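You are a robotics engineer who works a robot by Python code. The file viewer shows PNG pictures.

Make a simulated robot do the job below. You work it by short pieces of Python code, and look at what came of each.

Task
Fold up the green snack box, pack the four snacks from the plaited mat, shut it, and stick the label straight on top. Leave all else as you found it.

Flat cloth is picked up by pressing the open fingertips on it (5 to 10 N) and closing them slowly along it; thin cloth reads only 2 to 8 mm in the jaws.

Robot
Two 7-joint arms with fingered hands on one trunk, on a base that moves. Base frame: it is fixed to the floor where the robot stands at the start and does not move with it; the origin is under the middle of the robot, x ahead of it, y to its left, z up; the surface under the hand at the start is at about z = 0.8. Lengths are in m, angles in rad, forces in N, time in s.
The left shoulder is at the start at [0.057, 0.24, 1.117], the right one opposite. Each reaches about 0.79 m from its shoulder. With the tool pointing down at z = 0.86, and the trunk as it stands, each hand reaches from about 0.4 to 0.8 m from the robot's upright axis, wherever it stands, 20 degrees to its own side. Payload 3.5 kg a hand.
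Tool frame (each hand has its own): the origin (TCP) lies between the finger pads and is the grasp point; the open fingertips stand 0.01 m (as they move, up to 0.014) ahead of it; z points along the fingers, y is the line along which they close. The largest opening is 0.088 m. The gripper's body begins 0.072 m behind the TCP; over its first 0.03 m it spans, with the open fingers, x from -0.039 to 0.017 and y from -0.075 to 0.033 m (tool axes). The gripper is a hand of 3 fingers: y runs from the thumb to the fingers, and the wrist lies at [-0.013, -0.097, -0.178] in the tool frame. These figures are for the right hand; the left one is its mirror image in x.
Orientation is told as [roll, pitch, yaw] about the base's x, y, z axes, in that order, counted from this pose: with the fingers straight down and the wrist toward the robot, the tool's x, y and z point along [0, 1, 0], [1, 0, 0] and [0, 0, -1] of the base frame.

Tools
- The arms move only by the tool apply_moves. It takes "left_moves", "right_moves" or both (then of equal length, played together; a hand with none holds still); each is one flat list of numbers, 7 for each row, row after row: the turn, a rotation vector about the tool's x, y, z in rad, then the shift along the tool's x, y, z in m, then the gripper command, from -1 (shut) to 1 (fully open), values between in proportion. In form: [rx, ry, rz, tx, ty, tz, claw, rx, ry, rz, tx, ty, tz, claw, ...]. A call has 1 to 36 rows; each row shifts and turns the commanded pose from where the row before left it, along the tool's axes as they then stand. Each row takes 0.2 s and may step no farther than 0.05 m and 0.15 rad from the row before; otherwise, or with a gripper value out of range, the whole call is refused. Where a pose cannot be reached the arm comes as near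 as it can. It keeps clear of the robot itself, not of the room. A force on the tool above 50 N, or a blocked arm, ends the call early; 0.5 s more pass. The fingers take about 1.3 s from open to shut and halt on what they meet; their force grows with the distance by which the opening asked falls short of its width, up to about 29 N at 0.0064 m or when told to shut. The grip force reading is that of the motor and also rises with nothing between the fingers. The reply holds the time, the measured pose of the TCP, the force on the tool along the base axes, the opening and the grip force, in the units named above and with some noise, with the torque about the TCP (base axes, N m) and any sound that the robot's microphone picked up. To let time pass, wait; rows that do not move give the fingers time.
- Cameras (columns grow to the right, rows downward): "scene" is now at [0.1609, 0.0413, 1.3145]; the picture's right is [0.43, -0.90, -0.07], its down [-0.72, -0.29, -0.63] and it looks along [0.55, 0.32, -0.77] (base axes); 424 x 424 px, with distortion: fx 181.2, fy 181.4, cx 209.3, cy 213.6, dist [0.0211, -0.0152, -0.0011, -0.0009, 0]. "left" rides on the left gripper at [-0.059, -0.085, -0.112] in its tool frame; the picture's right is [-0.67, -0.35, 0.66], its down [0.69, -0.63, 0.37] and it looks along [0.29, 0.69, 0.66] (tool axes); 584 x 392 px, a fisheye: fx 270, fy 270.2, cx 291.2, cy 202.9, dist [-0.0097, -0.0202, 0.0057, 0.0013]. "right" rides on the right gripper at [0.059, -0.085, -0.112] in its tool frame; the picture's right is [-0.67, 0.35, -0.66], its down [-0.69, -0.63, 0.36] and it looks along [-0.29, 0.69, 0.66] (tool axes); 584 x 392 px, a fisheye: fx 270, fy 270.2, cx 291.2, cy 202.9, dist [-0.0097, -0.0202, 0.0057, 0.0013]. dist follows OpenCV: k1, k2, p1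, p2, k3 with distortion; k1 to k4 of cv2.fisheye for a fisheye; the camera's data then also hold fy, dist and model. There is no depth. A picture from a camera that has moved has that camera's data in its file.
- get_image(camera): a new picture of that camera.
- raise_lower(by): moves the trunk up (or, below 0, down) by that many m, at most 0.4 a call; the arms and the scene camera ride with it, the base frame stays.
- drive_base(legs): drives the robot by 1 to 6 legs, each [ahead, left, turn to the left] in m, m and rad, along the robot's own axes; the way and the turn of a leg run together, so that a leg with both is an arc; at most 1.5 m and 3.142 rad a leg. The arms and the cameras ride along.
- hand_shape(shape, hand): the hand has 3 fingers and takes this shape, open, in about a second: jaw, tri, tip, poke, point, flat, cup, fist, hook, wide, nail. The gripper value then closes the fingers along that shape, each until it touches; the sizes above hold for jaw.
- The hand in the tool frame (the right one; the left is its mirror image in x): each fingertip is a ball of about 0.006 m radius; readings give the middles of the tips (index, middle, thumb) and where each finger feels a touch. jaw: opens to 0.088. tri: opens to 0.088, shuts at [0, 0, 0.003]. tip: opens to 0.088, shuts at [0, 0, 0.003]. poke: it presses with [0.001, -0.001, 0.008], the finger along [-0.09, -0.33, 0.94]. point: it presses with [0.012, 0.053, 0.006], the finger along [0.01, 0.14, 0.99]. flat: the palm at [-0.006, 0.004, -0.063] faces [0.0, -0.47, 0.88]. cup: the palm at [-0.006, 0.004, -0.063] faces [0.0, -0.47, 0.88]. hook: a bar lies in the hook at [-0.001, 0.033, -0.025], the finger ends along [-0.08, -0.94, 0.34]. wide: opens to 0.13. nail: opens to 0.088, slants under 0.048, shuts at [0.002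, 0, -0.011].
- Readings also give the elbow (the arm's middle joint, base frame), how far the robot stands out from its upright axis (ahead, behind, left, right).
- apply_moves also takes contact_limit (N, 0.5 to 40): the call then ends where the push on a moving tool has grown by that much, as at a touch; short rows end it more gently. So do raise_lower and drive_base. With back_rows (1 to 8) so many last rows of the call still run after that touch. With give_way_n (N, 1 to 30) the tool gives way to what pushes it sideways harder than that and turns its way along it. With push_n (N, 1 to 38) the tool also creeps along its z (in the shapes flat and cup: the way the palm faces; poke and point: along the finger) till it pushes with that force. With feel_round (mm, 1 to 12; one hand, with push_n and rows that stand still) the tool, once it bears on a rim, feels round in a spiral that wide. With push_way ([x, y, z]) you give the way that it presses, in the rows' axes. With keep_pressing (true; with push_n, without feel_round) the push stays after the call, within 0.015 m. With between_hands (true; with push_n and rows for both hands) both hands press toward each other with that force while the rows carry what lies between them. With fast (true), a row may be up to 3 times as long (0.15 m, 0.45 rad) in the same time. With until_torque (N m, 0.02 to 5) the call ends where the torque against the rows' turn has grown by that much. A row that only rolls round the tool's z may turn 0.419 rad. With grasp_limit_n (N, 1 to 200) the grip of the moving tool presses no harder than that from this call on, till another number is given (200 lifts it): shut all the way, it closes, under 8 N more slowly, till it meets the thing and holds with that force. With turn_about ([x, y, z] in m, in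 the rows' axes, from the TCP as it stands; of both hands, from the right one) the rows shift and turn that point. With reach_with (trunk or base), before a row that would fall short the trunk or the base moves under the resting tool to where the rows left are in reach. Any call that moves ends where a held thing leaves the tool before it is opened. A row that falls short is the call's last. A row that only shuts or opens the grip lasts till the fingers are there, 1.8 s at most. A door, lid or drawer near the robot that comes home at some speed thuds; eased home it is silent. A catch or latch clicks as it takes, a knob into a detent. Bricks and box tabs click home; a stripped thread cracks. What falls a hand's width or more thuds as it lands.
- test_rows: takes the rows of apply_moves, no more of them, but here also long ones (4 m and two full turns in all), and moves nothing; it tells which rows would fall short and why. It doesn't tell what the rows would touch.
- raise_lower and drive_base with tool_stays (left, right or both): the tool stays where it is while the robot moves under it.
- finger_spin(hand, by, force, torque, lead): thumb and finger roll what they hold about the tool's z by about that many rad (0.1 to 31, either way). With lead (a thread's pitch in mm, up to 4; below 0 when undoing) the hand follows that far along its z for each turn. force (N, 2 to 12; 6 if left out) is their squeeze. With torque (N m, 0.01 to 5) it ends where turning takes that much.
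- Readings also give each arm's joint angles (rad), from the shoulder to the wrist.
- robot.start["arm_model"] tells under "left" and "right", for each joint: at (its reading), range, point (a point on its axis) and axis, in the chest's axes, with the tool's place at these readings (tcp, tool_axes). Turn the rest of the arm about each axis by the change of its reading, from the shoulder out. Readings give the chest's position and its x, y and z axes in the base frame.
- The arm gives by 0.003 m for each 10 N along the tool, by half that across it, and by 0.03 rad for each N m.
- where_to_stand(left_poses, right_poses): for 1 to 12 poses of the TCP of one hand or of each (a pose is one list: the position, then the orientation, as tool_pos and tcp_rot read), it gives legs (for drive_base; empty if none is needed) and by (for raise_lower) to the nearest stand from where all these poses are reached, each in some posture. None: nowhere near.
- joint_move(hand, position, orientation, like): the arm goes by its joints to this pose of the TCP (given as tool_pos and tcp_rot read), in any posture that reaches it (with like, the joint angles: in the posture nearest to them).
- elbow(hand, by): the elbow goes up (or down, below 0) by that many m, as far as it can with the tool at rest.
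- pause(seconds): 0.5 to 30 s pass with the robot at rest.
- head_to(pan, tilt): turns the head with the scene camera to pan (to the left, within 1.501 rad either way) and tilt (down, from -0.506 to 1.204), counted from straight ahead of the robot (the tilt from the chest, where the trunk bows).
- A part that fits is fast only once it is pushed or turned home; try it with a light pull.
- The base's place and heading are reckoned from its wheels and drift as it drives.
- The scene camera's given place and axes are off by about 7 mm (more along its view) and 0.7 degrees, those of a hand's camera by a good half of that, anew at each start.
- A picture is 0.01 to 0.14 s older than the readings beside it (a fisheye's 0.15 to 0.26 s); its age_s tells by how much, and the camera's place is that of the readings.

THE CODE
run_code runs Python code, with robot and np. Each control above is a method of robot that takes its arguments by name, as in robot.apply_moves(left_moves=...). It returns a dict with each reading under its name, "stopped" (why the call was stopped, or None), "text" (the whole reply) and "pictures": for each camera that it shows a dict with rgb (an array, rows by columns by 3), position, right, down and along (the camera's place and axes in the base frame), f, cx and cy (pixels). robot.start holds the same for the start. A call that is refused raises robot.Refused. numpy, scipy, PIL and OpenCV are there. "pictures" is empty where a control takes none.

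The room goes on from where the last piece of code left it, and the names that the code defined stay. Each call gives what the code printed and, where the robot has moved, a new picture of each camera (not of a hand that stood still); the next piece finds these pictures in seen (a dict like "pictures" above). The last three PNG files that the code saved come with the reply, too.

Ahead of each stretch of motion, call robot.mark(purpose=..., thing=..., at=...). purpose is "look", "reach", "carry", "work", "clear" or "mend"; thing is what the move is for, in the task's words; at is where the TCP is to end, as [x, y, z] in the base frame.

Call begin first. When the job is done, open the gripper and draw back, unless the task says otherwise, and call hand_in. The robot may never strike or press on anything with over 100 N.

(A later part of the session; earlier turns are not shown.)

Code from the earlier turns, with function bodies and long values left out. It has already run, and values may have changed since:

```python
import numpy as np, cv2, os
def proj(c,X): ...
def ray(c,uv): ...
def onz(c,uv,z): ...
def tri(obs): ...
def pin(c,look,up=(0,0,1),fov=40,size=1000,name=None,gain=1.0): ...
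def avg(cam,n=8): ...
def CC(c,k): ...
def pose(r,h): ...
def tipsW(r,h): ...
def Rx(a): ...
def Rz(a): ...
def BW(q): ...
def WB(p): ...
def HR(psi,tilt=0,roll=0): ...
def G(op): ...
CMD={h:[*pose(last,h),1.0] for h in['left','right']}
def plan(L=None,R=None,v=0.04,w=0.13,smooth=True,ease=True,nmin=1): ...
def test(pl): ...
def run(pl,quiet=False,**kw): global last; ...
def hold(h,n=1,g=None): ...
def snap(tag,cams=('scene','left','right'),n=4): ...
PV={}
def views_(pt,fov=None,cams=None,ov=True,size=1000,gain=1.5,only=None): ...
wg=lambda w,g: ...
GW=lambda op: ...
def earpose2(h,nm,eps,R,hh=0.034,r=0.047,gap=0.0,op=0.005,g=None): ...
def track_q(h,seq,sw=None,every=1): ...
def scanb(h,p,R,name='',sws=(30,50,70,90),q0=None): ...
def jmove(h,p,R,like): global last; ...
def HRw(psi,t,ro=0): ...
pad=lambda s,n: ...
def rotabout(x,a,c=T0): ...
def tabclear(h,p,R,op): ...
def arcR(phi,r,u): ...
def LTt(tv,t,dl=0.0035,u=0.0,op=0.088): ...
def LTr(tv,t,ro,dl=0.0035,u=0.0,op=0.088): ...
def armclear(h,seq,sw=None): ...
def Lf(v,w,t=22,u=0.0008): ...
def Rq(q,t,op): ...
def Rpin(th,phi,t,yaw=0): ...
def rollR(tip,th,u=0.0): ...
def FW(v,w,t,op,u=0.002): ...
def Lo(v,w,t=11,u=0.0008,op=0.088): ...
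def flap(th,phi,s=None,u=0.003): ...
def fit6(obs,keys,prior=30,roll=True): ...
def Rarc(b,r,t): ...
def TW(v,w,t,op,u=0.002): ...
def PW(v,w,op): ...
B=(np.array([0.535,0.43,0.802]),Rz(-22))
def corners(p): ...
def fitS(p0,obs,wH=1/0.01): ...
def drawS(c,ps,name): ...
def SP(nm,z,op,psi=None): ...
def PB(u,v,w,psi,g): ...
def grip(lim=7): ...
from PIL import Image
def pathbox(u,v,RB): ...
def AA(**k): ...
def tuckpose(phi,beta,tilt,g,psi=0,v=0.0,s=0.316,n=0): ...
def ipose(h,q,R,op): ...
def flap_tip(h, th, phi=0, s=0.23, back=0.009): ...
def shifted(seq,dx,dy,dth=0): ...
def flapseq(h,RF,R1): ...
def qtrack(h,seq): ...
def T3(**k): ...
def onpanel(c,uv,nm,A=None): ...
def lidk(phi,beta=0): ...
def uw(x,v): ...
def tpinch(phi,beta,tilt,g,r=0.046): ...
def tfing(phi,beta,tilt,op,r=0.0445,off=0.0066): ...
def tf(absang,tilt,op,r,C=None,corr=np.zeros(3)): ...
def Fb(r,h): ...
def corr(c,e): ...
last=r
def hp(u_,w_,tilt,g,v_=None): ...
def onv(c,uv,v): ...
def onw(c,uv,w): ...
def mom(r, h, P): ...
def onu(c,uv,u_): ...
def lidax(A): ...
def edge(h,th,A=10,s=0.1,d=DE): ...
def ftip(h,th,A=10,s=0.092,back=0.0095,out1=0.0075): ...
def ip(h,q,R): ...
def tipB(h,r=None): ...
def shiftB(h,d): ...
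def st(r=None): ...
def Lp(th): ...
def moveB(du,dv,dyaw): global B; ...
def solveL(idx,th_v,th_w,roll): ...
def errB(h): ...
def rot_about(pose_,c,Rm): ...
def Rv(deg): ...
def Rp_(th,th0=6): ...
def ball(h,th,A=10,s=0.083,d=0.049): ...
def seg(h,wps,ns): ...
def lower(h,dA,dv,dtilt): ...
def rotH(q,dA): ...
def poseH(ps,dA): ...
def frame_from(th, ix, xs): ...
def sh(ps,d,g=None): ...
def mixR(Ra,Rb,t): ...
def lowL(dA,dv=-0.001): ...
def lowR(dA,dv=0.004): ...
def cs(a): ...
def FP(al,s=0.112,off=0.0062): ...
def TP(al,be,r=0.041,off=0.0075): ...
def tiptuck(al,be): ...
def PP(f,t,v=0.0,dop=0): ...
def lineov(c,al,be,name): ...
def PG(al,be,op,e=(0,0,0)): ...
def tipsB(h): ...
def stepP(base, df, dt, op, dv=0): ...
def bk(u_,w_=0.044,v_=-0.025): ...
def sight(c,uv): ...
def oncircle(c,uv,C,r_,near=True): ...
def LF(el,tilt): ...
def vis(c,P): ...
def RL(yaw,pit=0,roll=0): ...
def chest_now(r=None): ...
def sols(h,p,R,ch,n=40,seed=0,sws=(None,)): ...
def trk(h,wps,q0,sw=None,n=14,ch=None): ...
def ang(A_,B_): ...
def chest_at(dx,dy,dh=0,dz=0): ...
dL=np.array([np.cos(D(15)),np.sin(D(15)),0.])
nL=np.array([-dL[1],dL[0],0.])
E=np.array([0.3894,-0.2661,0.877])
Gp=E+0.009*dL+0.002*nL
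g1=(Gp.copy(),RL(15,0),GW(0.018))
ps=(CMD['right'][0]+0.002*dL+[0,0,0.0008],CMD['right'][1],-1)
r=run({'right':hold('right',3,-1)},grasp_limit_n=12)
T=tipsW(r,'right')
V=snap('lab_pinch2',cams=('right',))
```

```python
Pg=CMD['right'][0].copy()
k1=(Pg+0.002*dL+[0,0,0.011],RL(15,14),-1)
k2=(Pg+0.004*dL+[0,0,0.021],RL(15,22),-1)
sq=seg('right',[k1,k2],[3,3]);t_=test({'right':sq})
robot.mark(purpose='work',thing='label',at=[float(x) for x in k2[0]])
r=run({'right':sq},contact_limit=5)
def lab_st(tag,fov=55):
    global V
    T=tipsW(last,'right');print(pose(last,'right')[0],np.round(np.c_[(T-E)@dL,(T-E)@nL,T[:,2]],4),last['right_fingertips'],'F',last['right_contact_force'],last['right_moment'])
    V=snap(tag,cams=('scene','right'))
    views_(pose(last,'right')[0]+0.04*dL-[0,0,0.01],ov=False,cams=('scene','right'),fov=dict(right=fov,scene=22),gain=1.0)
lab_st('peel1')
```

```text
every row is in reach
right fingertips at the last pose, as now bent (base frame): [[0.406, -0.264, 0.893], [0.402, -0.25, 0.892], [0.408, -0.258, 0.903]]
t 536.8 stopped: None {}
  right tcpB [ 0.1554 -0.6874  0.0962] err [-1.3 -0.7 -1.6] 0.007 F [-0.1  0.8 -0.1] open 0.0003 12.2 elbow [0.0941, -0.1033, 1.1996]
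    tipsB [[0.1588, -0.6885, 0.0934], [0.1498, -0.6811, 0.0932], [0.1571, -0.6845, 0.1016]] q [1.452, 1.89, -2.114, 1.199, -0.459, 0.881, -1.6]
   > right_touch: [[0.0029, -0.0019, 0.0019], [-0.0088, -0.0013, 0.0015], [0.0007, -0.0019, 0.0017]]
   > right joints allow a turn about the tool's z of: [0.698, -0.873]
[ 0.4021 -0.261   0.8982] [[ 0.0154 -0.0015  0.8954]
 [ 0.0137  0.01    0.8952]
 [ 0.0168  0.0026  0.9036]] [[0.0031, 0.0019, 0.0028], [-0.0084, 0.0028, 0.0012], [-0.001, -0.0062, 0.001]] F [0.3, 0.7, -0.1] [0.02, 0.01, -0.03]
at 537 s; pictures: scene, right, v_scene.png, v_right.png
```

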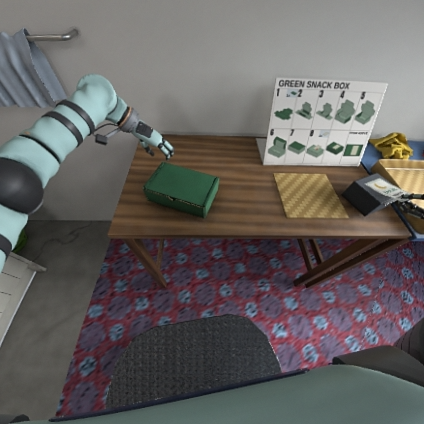

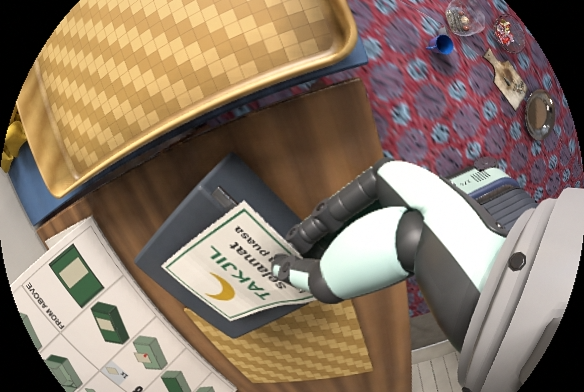

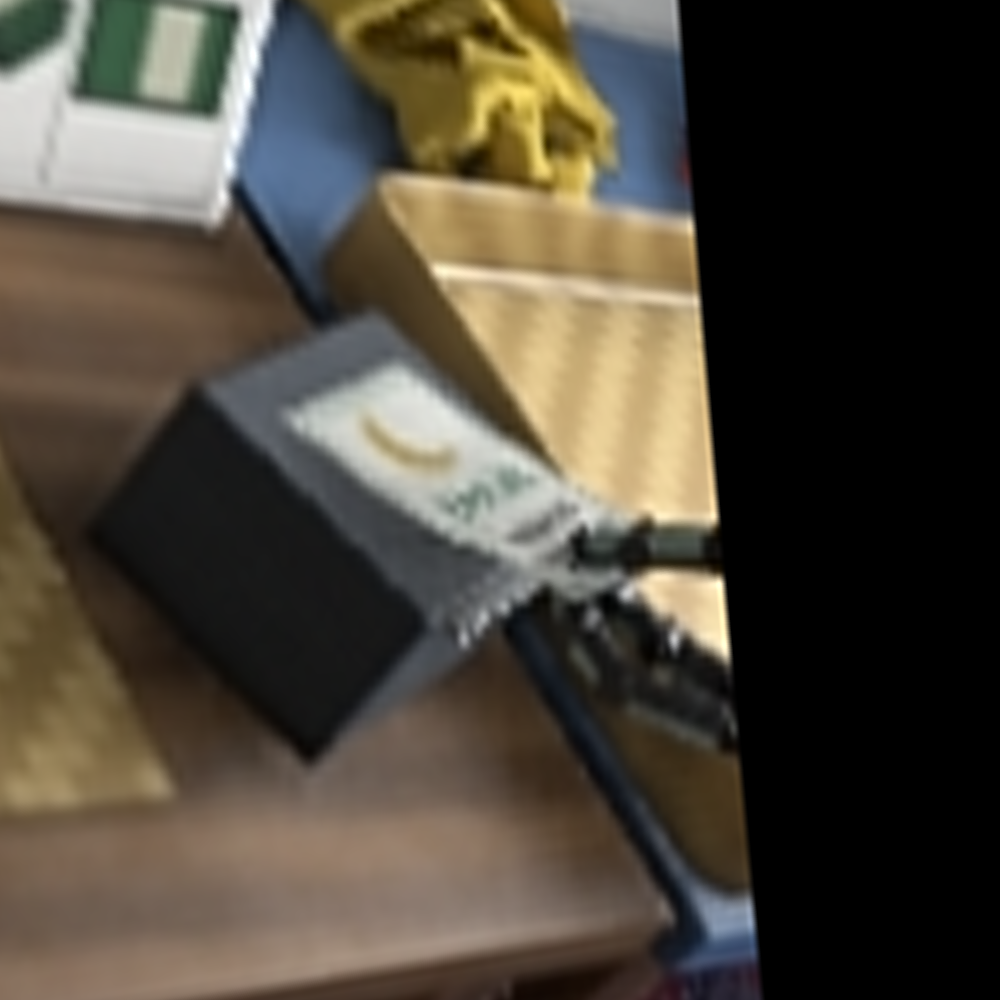

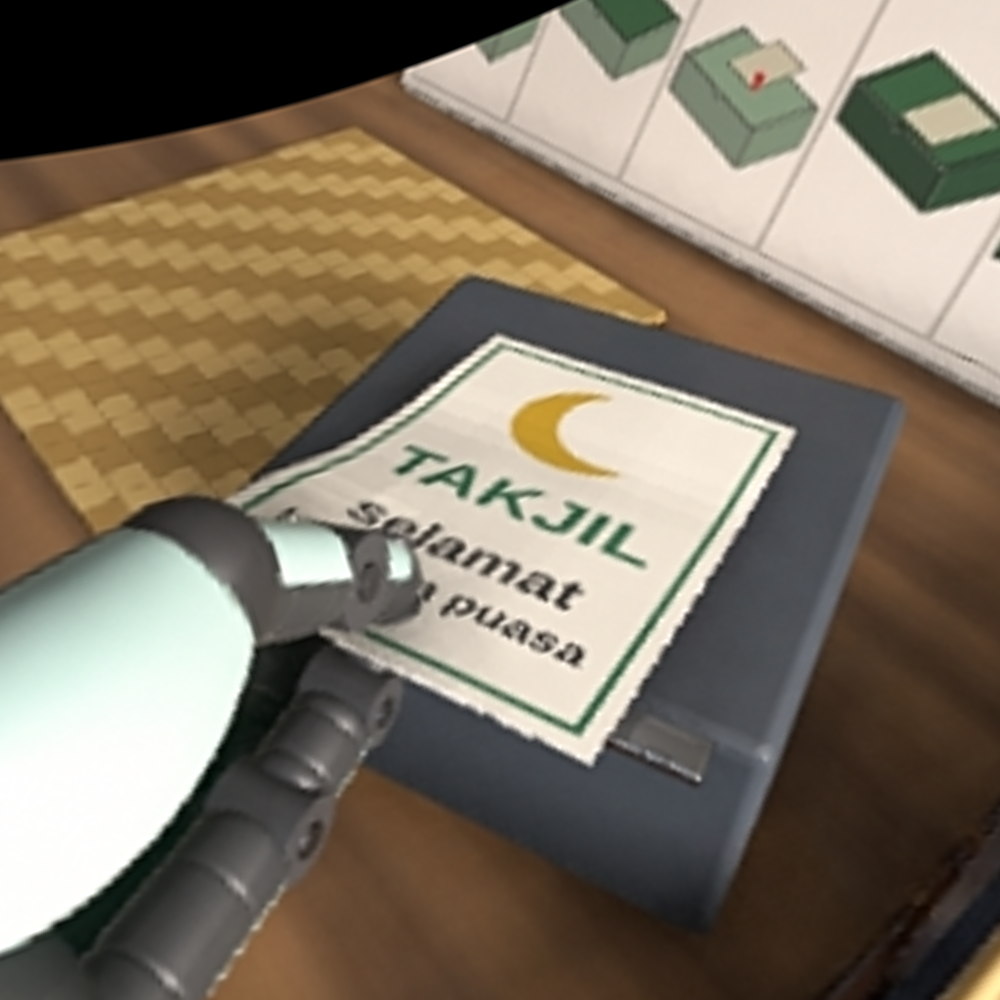

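```python
k3=(Pg+0.010*dL+[0,0,0.045],RL(15,24),-1)
k4=(Pg+0.012*dL+[0,0.004,0.085],RL(14,20),-1)
sq=seg('right',[k3,k4],[4,5]);t_=test({'right':sq})
robot.mark(purpose='work',thing='label',at=[float(x) for x in k4[0]])
r=run({'right':sq},contact_limit=5)
lab_st('peel2',70)
```

```text
every row is in reach
right fingertips at the last pose, as now bent (base frame): [[0.414, -0.256, 0.958], [0.41, -0.244, 0.957], [0.414, -0.252, 0.966]]
t 539.7 stopped: None {}
  right tcpB [ 0.161  -0.6775  0.1582] err [ 0.5 -0.5 -3.6] 0.004 F [-0.  -0.6 -0.4] open 0.0001 11.4 elbow [0.0626, -0.1033, 1.2133]
    tipsB [[0.1645, -0.6785, 0.1554], [0.1559, -0.6698, 0.1545], [0.1628, -0.6737, 0.1635]] q [1.553, 2.002, -1.974, 1.258, -0.763, 0.995, -1.403]
   > right_touch: [[0.0028, -0.0018, 0.0022], [-0.0092, -0.0012, 0.0022], [0.0002, -0.0014, 0.0016]]
   > right joints allow a turn about the tool's z of: [0.873, -0.873]
[ 0.4116 -0.2547  0.9602] [[0.0263 0.0021 0.9574]
 [0.0257 0.0144 0.9565]
 [0.0283 0.0068 0.9655]] [[0.0031, 0.0019, 0.0028], [-0.0091, 0.0031, 0.0024], [-0.0016, -0.0063, 0.0018]] F [-0.3, -0.5, -0.4] [0.0, 0.01, 0.01]
at 540 s; pictures: scene, right, v_scene.png, v_right.png
```

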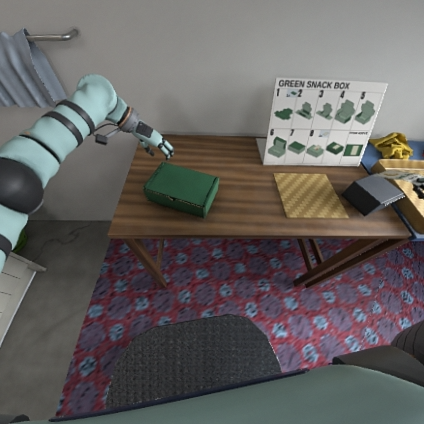

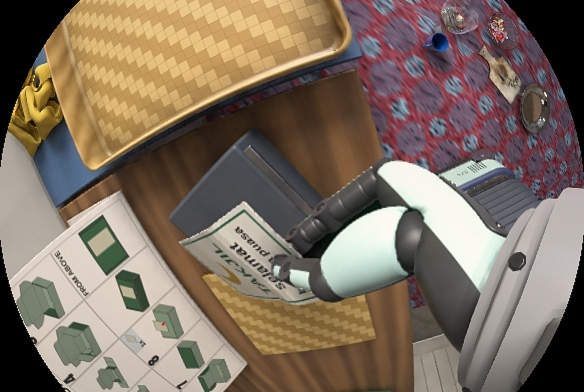

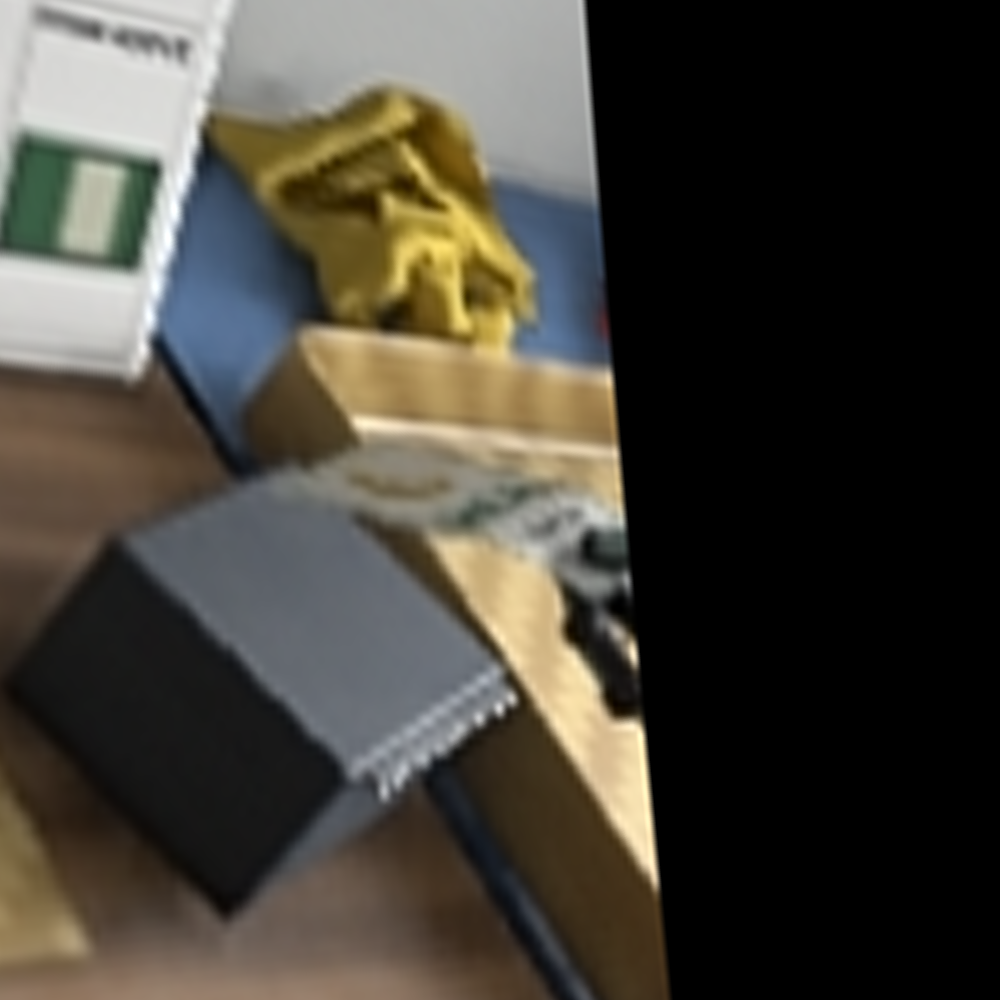

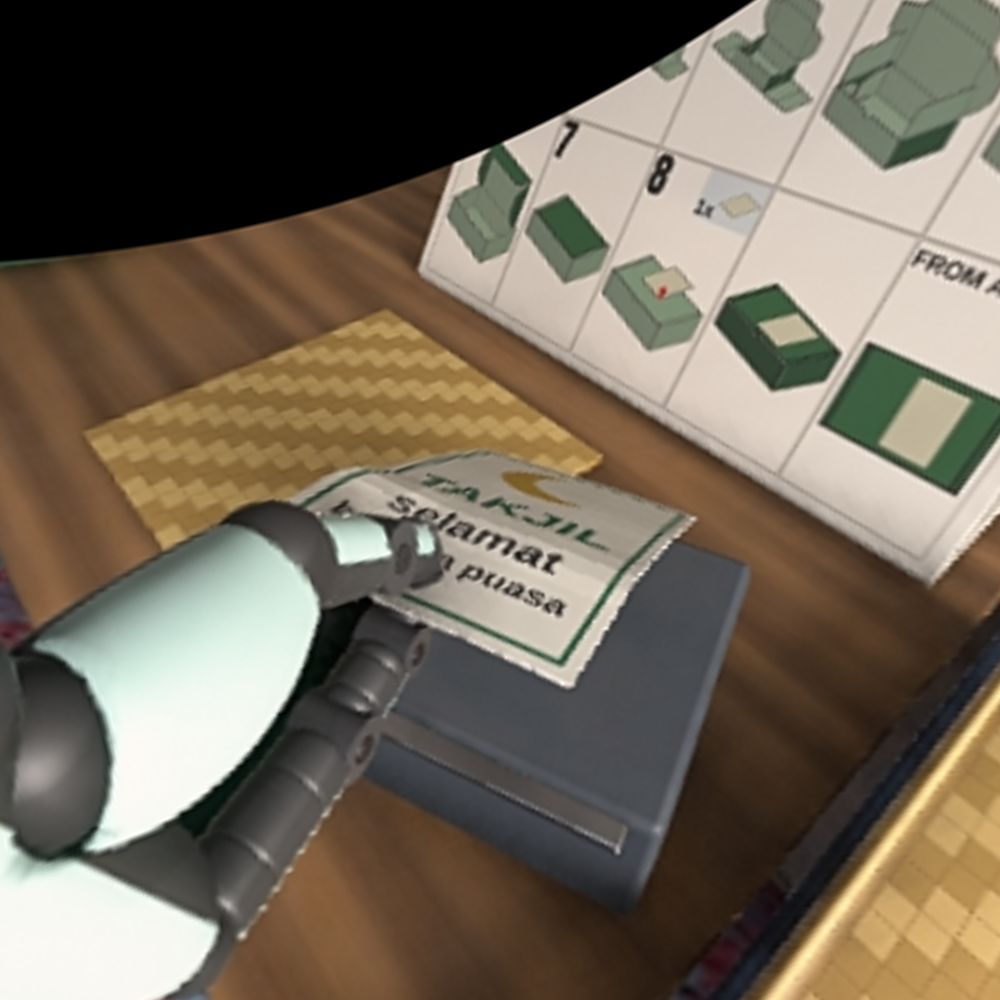

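```python
p,R=pose(last,'right')
for nm_,a_,b_ in (('FL',(485,452),(262,497)),('FR',(697,518),(370,440))):
    X,e=tri([(PV['right'],a_),(PV['scene'],b_)]);print(nm_,np.round(X,4),np.round(e,1),'tool',np.round(R.T@(X-p),4))
# from the known size alone
for nm_,uv,x_ in (('FL',(485,452),-0.036),('FR',(697,518),0.042),('NR',(573,686),0.042)):
    d_=ray(PV['right'],np.atleast_2d(uv))[0];o_=R.T@(PV['right']['position']-p);d_=R.T@d_
    print(nm_,[ (np.round(o_+d_*t,4).tolist(), round(float((p+R@(o_+d_*t))[2]),3)) for t in ((0.245,0.26,0.275) if nm_=='FL' else (0.235,0.25,0.265) if nm_=='FR' else (0.13,0.14,0.15))])
```

```text
FL [ 0.4932 -0.1976  0.9107] [3.9 4.5] tool [-0.0356  0.0143  0.1044]
FR [ 0.5159 -0.2708  0.9107] [2.5 2.4] tool [0.0409 0.0128 0.1084]
FL [([-0.0315, 0.0092, 0.0962], 0.918), ([-0.0371, 0.0149, 0.1089], 0.909), ([-0.0427, 0.0206, 0.1216], 0.899)]
FR [([0.0415, 0.0098, 0.1036], 0.915), ([0.0403, 0.0158, 0.1173], 0.905), ([0.0391, 0.0218, 0.131], 0.894)]
NR [([0.0404, -0.0026, -0.0117], 0.967), ([0.0388, 0.0037, -0.004], 0.958), ([0.0373, 0.01, 0.0036], 0.95)]
at 540 s; pictures: none, as the robot has not moved
```

```python
c1=(np.array([0.44,-0.10,0.985]),RL(5,20),-1)
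c2=(np.array([0.495,0.17,0.98]),RL(-12,20),-1)
c3=(BW((-0.036,-0.05,0.148)),RL(-25,20),-1)
c4=(BW((-0.036,-0.017,0.138)),RL(-27.1,20),-1)
pl=plan(R=[c1,c2,c3,c4],v=0.035,w=0.1);print(len(pl['right']))
t_=test(pl)
if 'short' not in t_['text']:
    robot.mark(purpose='carry',thing='label',at=[float(x) for x in c4[0]])
    r=run(pl)
    V=snap('lab_over',n=6)
    views_(BW((0.0,-0.02,0.075)),ov=False,fov=dict(scene=35,left=70,right=75),gain=1.2)
```

```text
22
every row is in reach
right fingertips at the last pose, as now bent (base frame): [[0.538, 0.42, 0.935], [0.543, 0.433, 0.935], [0.542, 0.423, 0.943]]
t 545.2 stopped: None {}
  right tcpB [-0.0354 -0.017   0.1371] err [ 0.5 -0.2 -0.9] 0.006 F [0.4 0.4 0.3] open 0.0001 11.5 elbow [0.3652, 0.2249, 1.1738]
    tipsB [[-0.0328, -0.0207, 0.1352], [-0.0342, -0.0079, 0.1334], [-0.0315, -0.0154, 0.1424]] q [1.887, 0.382, -1.604, 1.496, -2.494, 1.819, 1.47]
   > right_touch: [[0.0023, -0.0023, 0.0019], [-0.0087, -0.0005, 0.0016], [-0.0004, -0.0019, 0.0028]]
   > right joints allow a turn about the tool's z of: [0.873, -0.873]
at 545 s; pictures: scene, right, v_scene.png, v_left.png, v_right.png
```

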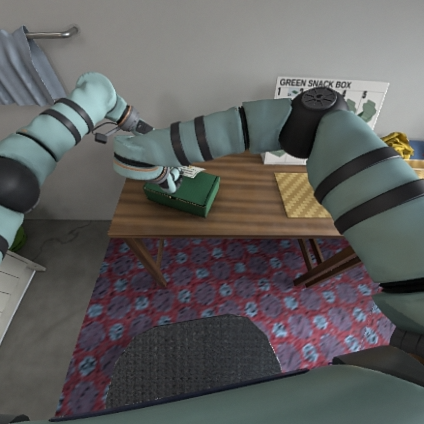

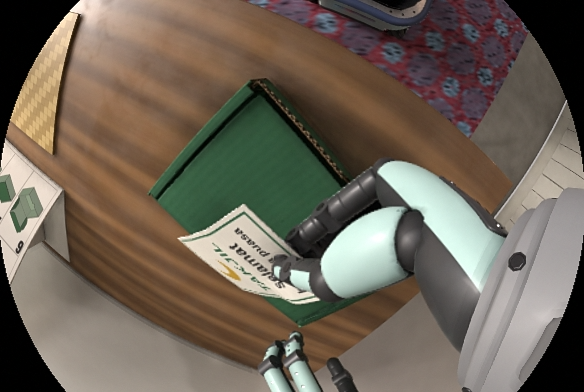

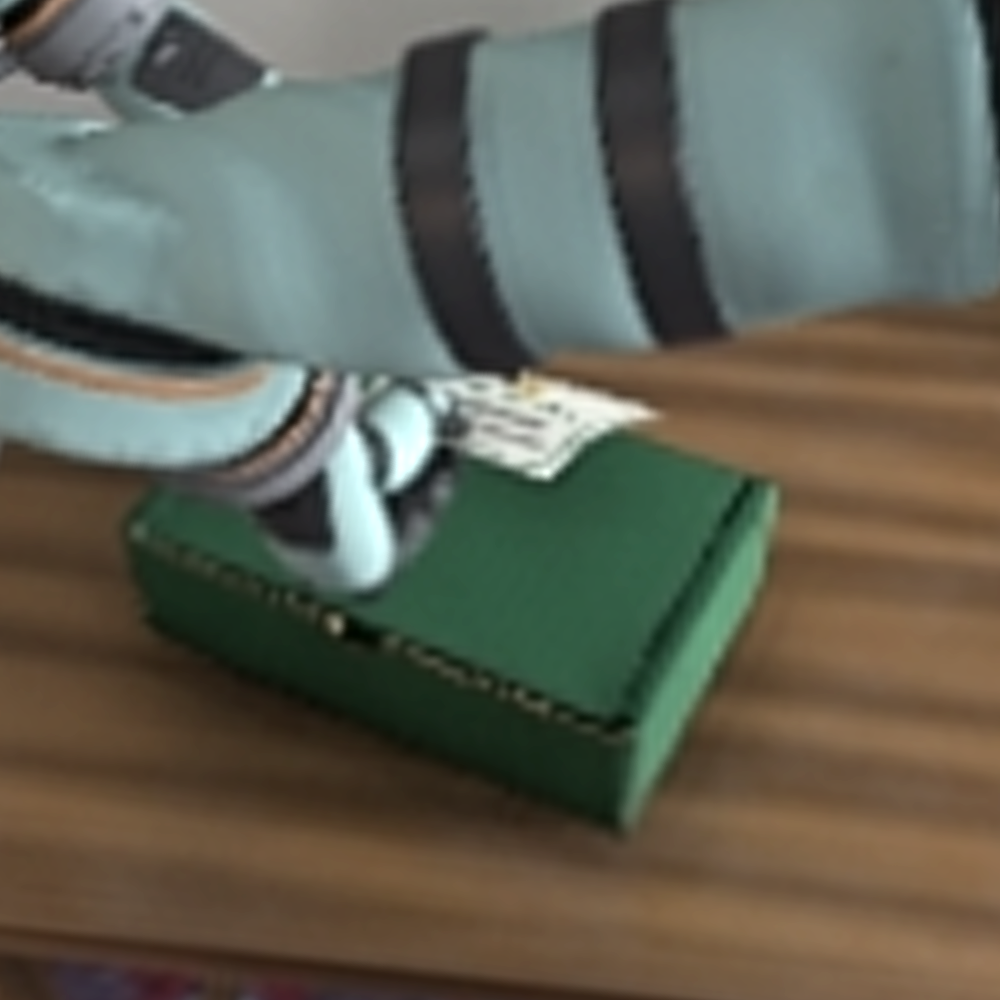

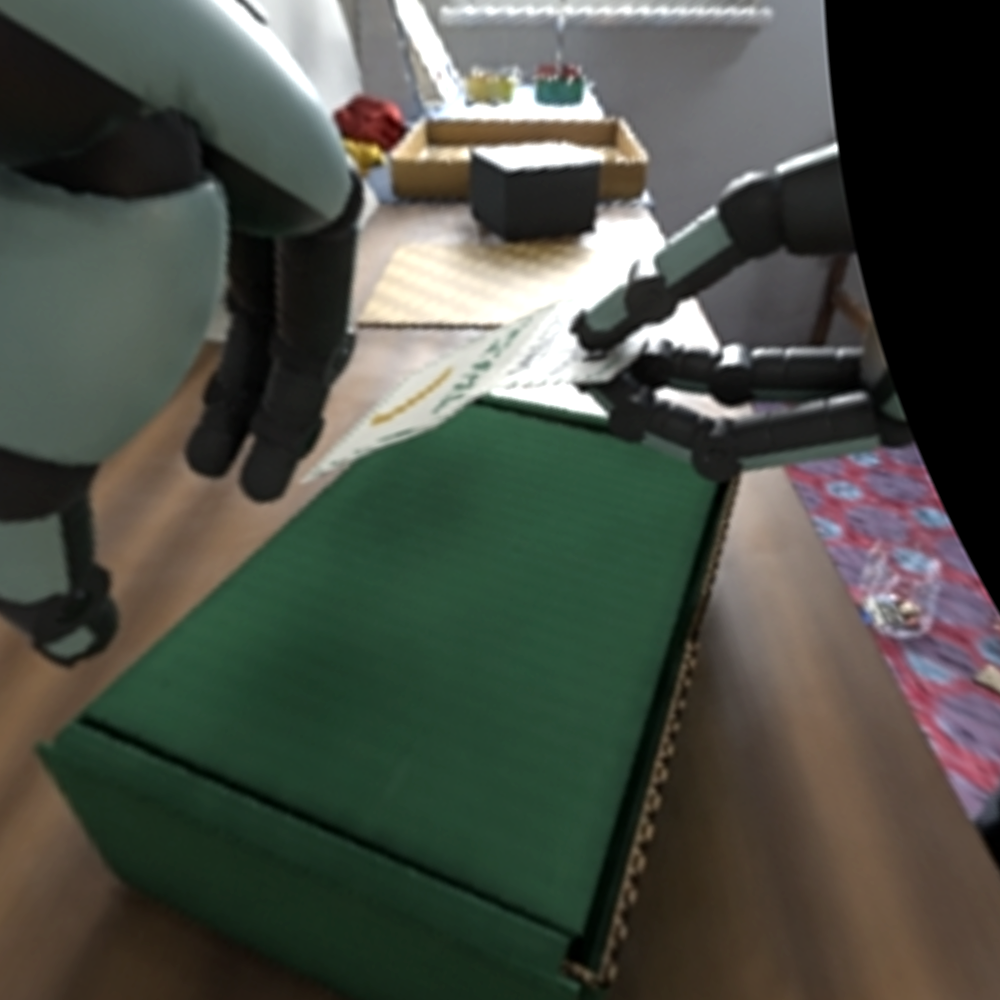

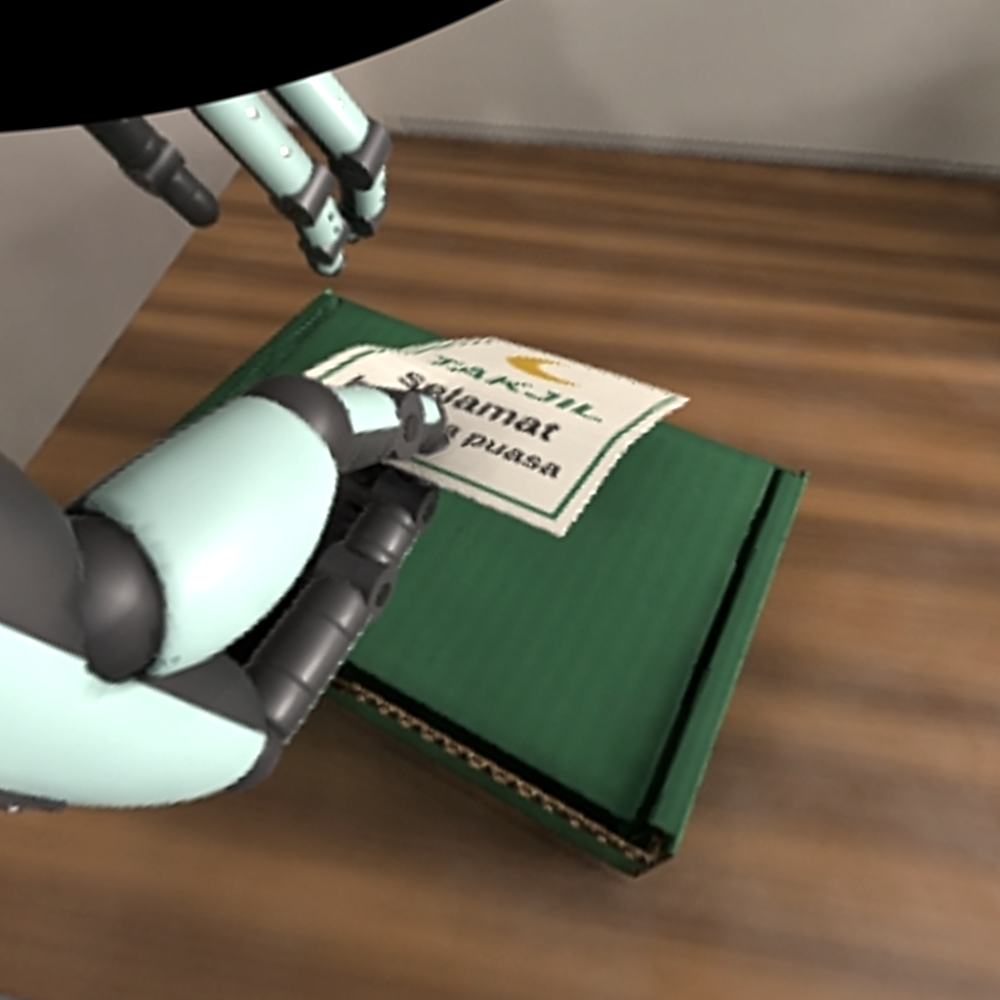

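```python
PW=dict(PV)
print('box corners')
print('BL rim', T3(left=(38,746),right=(328,290)))
print('BR rim', T3(scene=(780,485),right=(808,473)))
print('FR lid', T3(scene=(612,716),right=(632,820)))
for c_,uvs in (('right',[(328,290),(808,473),(777,465),(632,820),(668,858),(340,683),(340,297)]),('left',[(38,746),(87,712),(585,935),(483,396),(718,484)]),('scene',[(780,485),(745,476),(612,716),(635,738),(130,535)])):
    print(c_,np.round(WB(onz(PV[c_],uvs,0.802+0.065)),4).tolist())
print('label FL',T3(left=(301,484),right=(490,336)))
print('label FR',T3(scene=(664,415),right=(691,400)))
print('label NR',T3(scene=(551,481),right=(562,536)))
views_(BW((0.045,-0.02,0.09)),ov=False,fov=dict(scene=18,left=36,right=36),gain=1.0)
```

```text
box corners
BL rim (array([0.0733, 0.1078, 0.0643]), array([0.7481, 0.4095]))
BR rim (array([ 0.0703, -0.1106,  0.0628]), array([1.5474, 1.7398]))
FR lid (array([-0.0675, -0.0966,  0.0635]), array([3.3432, 4.4052]))
right [[0.0729, 0.1072, 0.065], [0.0691, -0.1104, 0.065], [0.0675, -0.0995, 0.065], [-0.0685, -0.0955, 0.065], [-0.0725, -0.1068, 0.065], [-0.0743, -0.0057, 0.065], [0.0714, 0.0994, 0.065]]
left [[0.0724, 0.1081, 0.065], [0.0694, 0.0957, 0.065], [-0.0665, 0.099, 0.065], [0.0437, -0.1069, 0.065], [-0.0679, -0.0739, 0.065]]
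scene [[0.0673, -0.1111, 0.065], [0.0657, -0.0969, 0.065], [-0.0677, -0.0978, 0.065], [-0.0727, -0.1086, 0.065], [-0.073, 0.1026, 0.065]]
label FL (array([0.0557, 0.0137, 0.0889]), array([0.6141, 0.5315]))
label FR (array([ 0.0559, -0.0636,  0.0923]), array([0.3817, 0.4539]))
label NR (array([-0.0383, -0.0567,  0.135 ]), array([3.7972, 5.9567]))
at 545 s; pictures: v_scene.png, v_left.png, v_right.png
```

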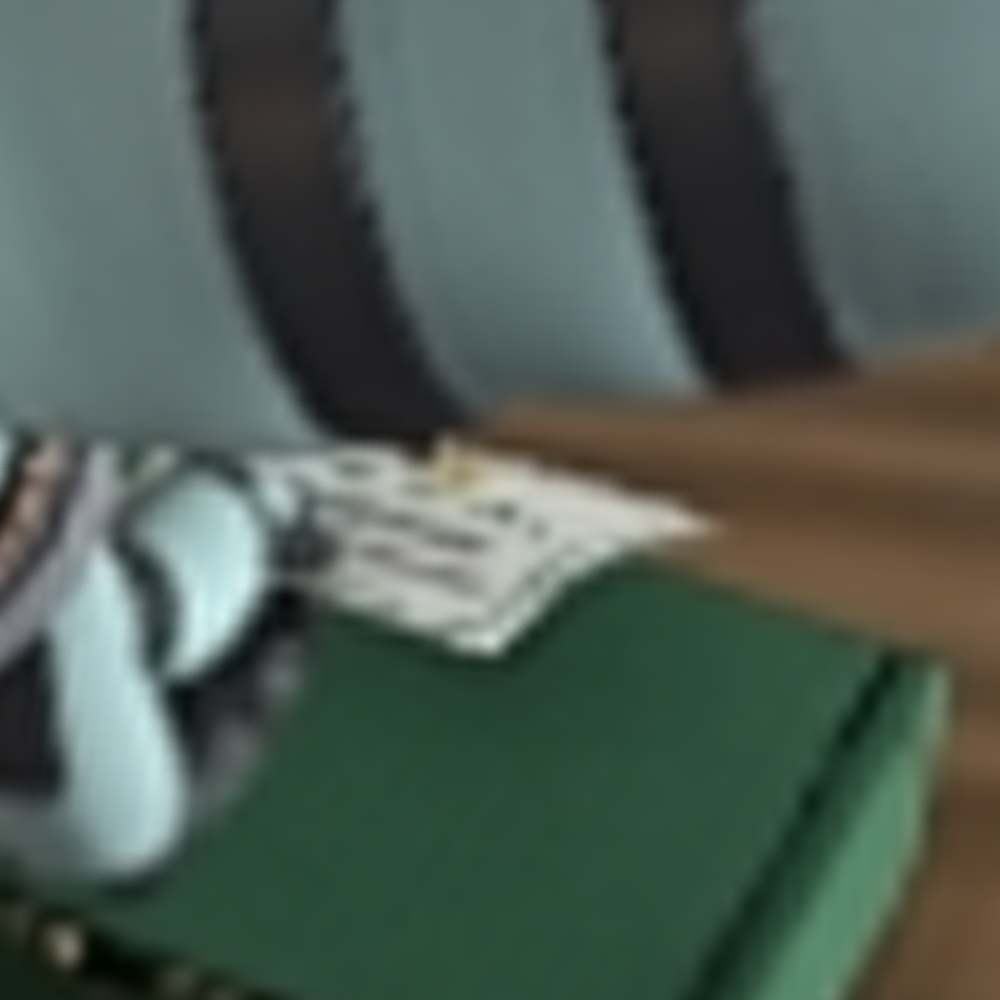

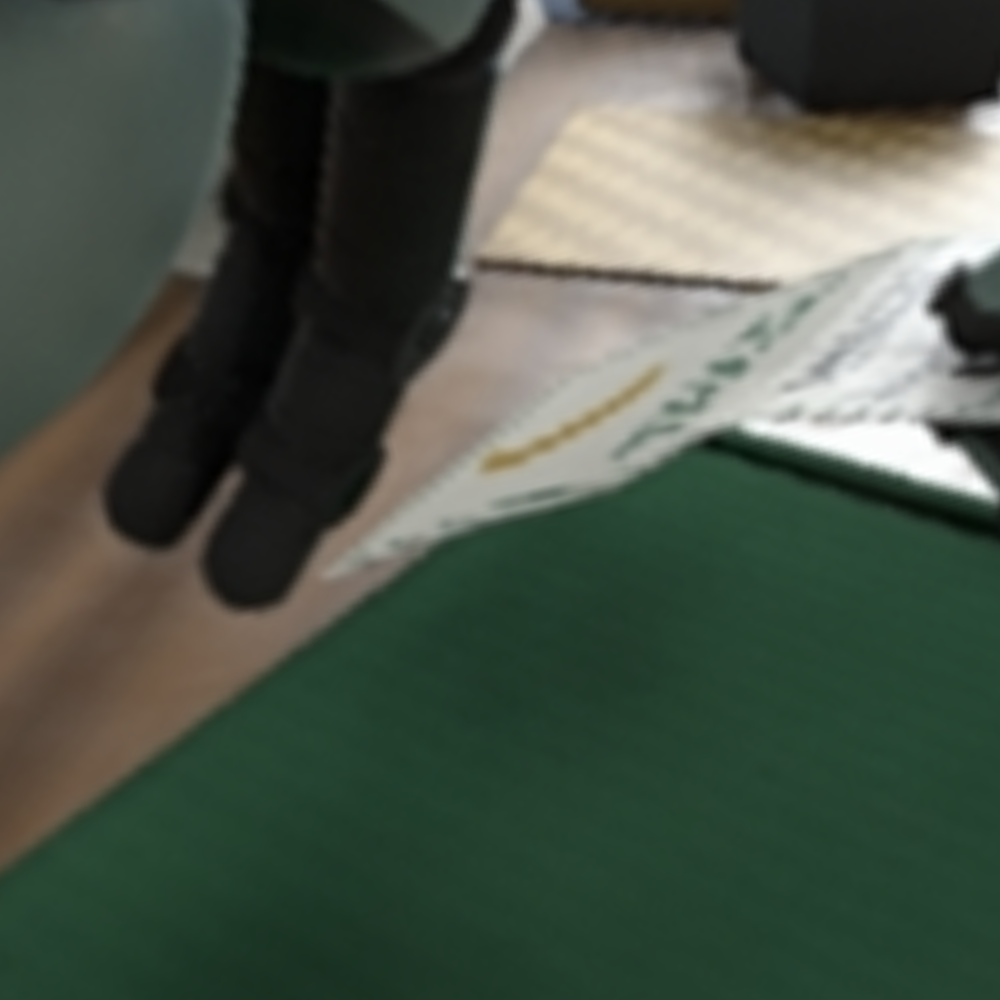

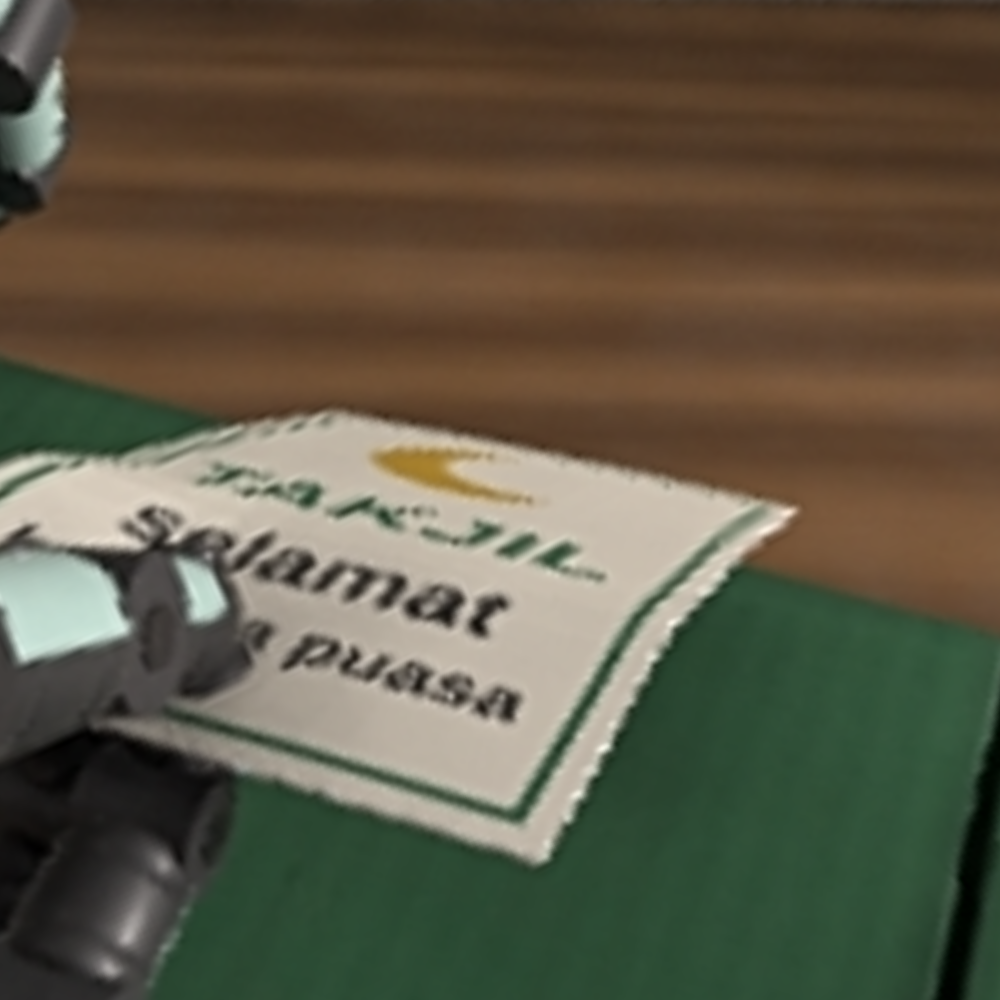

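```python
cl_=CC(avg('left',12),'left');cr_=CC(avg('right',12),'right')
ql=pin(cl_,BW((0.03,-0.025,0.105)),fov=28,size=1200,gain=1.0)
im=ql['rgb'].astype(float);im=np.clip((im-80)*1.9,0,255).astype(np.uint8);Image.fromarray(im).save('a.png')
qr=pin(cr_,BW((0.03,-0.025,0.105)),fov=30,size=1200,gain=1.0,name='b.png')
raw_=robot.get_image(camera='left')['pictures']['left']['rgb'];print(raw_.shape)
```

```text
(392, 584, 3)
at 545 s; pictures: a.png, b.png
```

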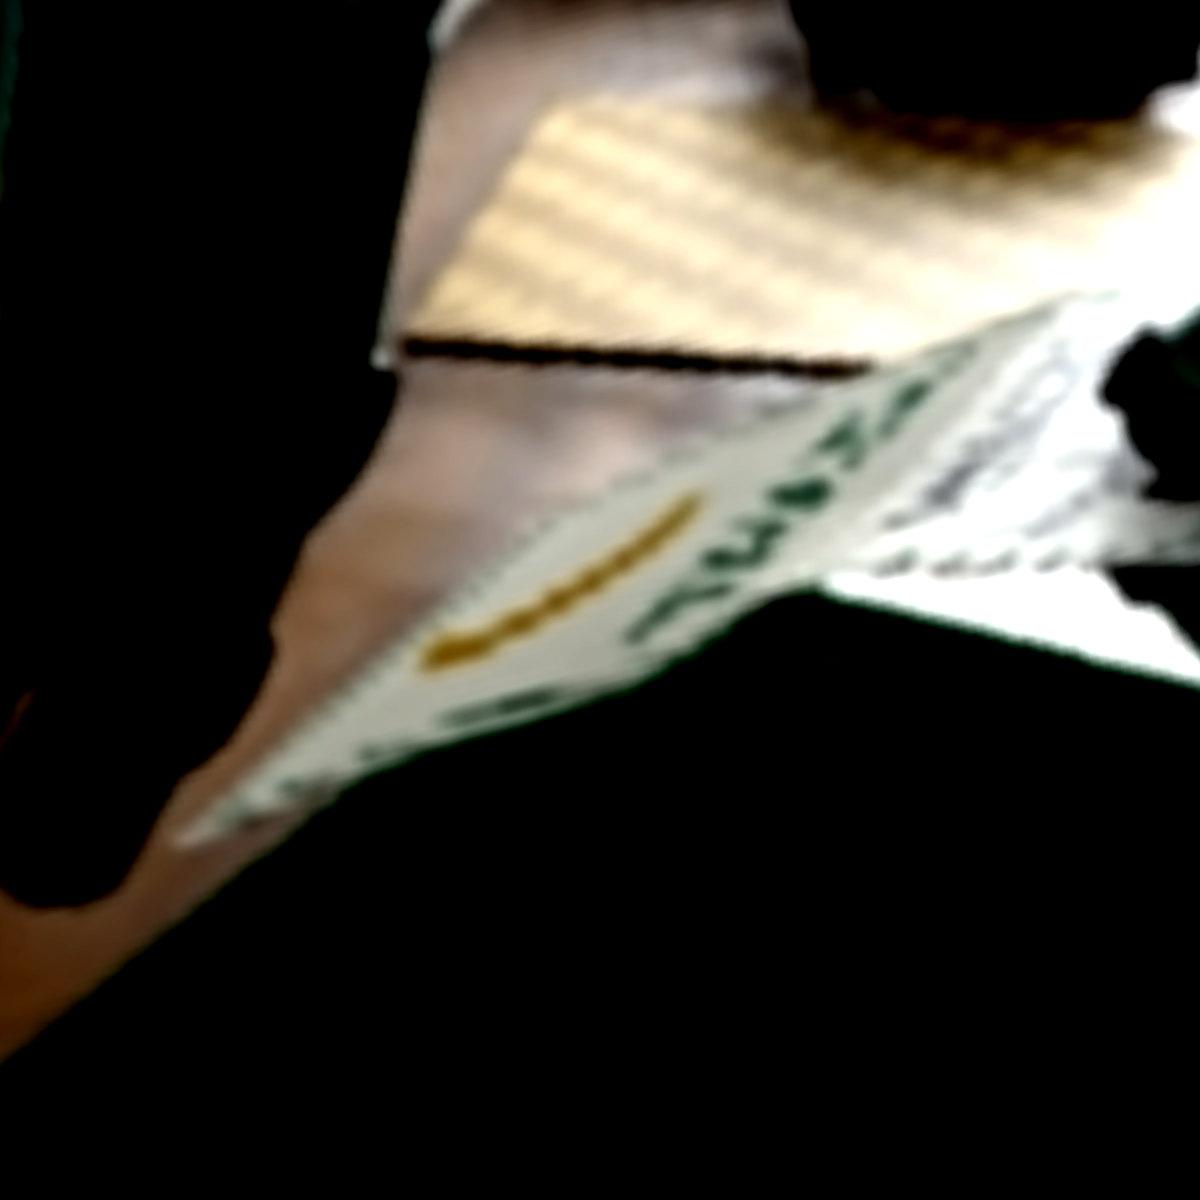

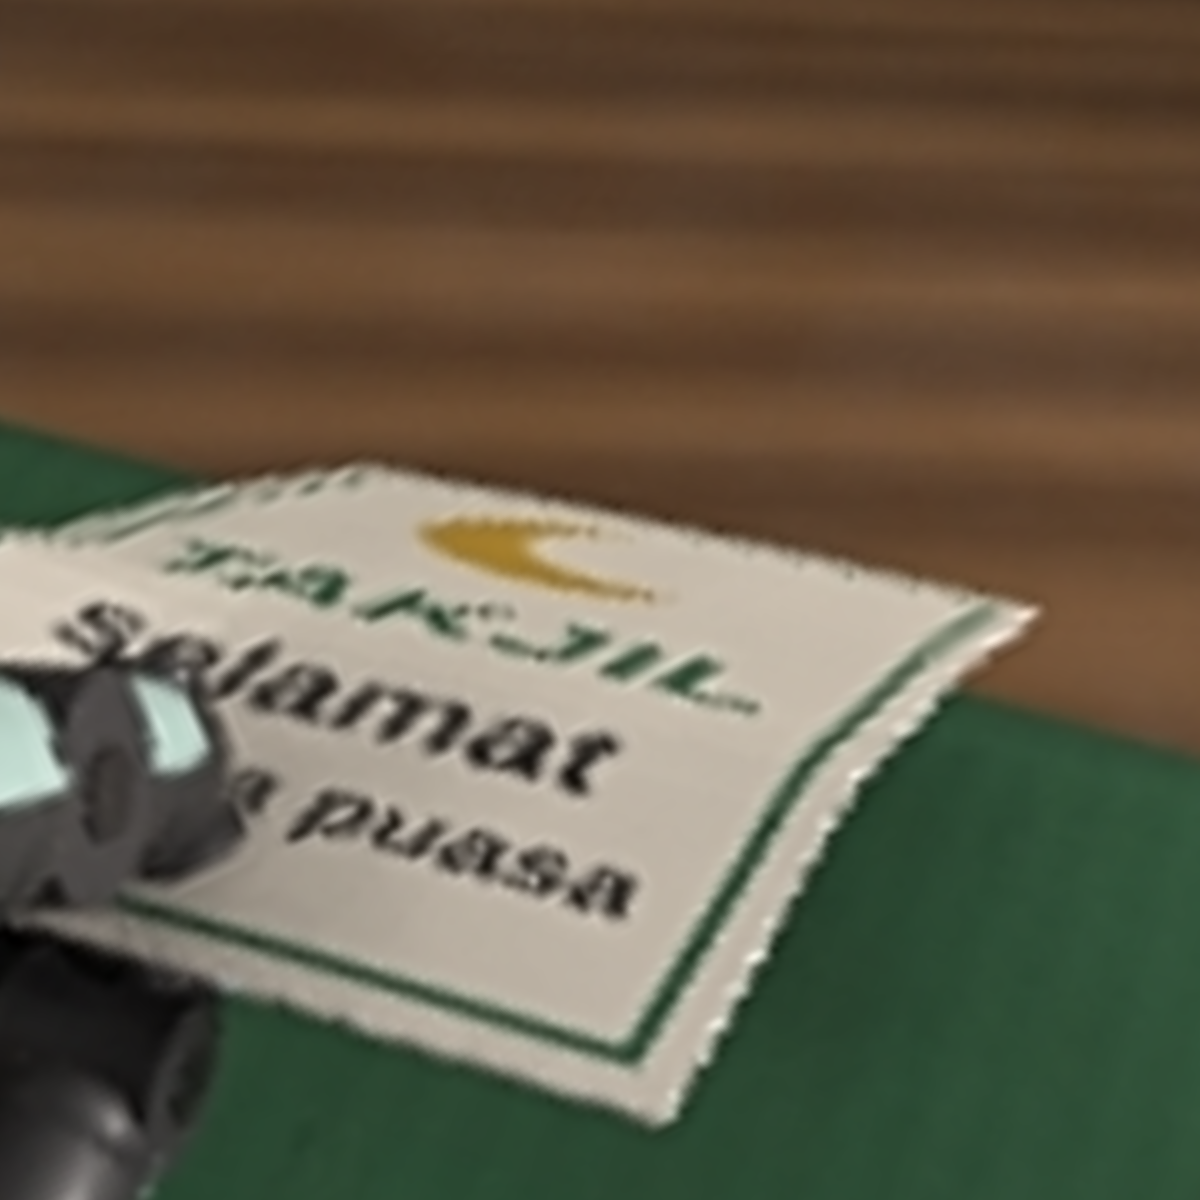

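```python
def t2(a_,b_):
    X,e=tri([(ql,a_),(qr,b_)]);return np.round(WB(X),4),np.round(e,1)
def ray_plane(ca,uv,cb,uv1,uv2):
    n_=np.cross(ray(cb,np.atleast_2d(uv1))[0],ray(cb,np.atleast_2d(uv2))[0]);d_=ray(ca,np.atleast_2d(uv))[0]
    t=((cb['position']-ca['position'])@n_)/(d_@n_);return ca['position']+t*d_
FL=t2((172,850),(365,462));print('FL',FL)
FR=ray_plane(qr,(1045,607),ql,(172,850),(470,572));print('FR',np.round(WB(FR),4),proj(ql,FR),np.linalg.norm(WB(FR)-FL[0]))
print('moon tip',t2((708,490),(672,598)))
print('T top-left',t2((622,645),(180,540)))
print('T foot',t2((725,590),(160,572)))
print('L end',t2((975,345),(762,712)))
print('s',t2((890,525),(55,630)))
print('t',t2((1065,350),(595,790)))
print(WB(cl_['position']),WB(cr_['position']))
print('tips proj right',np.round(proj(qr,tipsW(last,'right'))))
```

```text
FL (array([0.0567, 0.0133, 0.0883]), array([1.4, 1.2]))
FR [ 0.0789 -0.0614  0.0713] [404.4269 633.1723] 0.07979682092317594
moon tip (array([ 0.0227, -0.0345,  0.1152]), array([0.9, 1. ]))
T top-left (array([0.0102, 0.0067, 0.1199]), array([2.5, 2.5]))
T foot (array([0.0019, 0.0032, 0.1253]), array([7.9, 8. ]))
L end (array([ 0.0003, -0.0494,  0.1298]), array([3.9, 5.2]))
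s (array([-0.0128,  0.0025,  0.1338]), array([18.3, 19.4]))
t (array([-0.0125, -0.0413,  0.1335]), array([18.3, 24.4]))
[-0.0754  0.166   0.2184] [-0.1105 -0.0783  0.254 ]
tips proj right [[206. 882.]
 [ 34. 860.]
 [130. 776.]]
at 545 s; pictures: none, as the robot has not moved
```

```python
def RLB(yaw,pit,rl): return B[1]@Rz(yaw)@Rx(rl)@RL(0,pit)
RP2=HR(-88,3,17)
d1=(BW((-0.0335,-0.0152,0.1195)),RLB(0.2,20,3.5),-1)
e1=(BW((0.046,0.04,0.128)),mixR(CMD['left'][1],RP2,0.6),G(0.04))
e2=(BW((0.052,-0.019,0.112)),RP2,G(0.04))
pl=plan(L=[e1,e2],R=[d1],v=0.018,w=0.06);print(len(pl['right']))
t_=test(pl)
if 'short' not in t_['text']:
    robot.mark(purpose='carry',thing='label',at=[float(x) for x in d1[0]])
    r=run(pl)
    V=snap('lab_over2',n=6)
    views_(BW((0.03,-0.02,0.075)),ov=False,fov=dict(scene=25,left=70,right=55),gain=1.1)
```

```text
9
every row is in reach
left fingertips at the last pose, as now bent (base frame): [[0.598, 0.359, 0.911], [0.61, 0.353, 0.916], [0.625, 0.404, 0.911]]
right fingertips at the last pose, as now bent (base frame): [[0.542, 0.421, 0.917], [0.546, 0.433, 0.917], [0.545, 0.423, 0.925]]
t 548.0 stopped: None {}
  left tcpB [ 0.0506 -0.02    0.1146] err [-1.7 -0.2  2.6] 0.01 F [-0.4  0.9 -0.7] open 0.0389 0.0 elbow [0.3588, 0.6197, 1.0927]
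    tipsB [[0.0473, -0.0452, 0.1102], [0.0606, -0.0469, 0.1155], [0.0517, 0.0074, 0.1103]] q [1.59, 0.26, -0.942, 0.546, 2.332, -1.524, -1.22]
  right tcpB [-0.0333 -0.0145  0.1182] err [ 0.5  0.5 -1.3] 0.011 F [ 0.4 -0.   0. ] open 0.0001 12.6 elbow [0.3617, 0.2178, 1.1591]
    tipsB [[-0.0312, -0.0181, 0.1161], [-0.0318, -0.0052, 0.115], [-0.0294, -0.0132, 0.1236]] q [1.831, 0.391, -1.593, 1.515, -2.543, 1.758, 1.538]
   > right_touch: [[0.0039, -0.0023, 0.0027], [-0.0078, -0.0006, 0.0022], [0.0001, -0.0025, 0.0019]]
   > left joints allow a turn about the tool's z of: [0.0, -0.873]
   > right joints allow a turn about the tool's z of: [0.698, -0.175]
at 548 s; pictures: scene, right, left, v_scene.png, v_left.png, v_right.png
```

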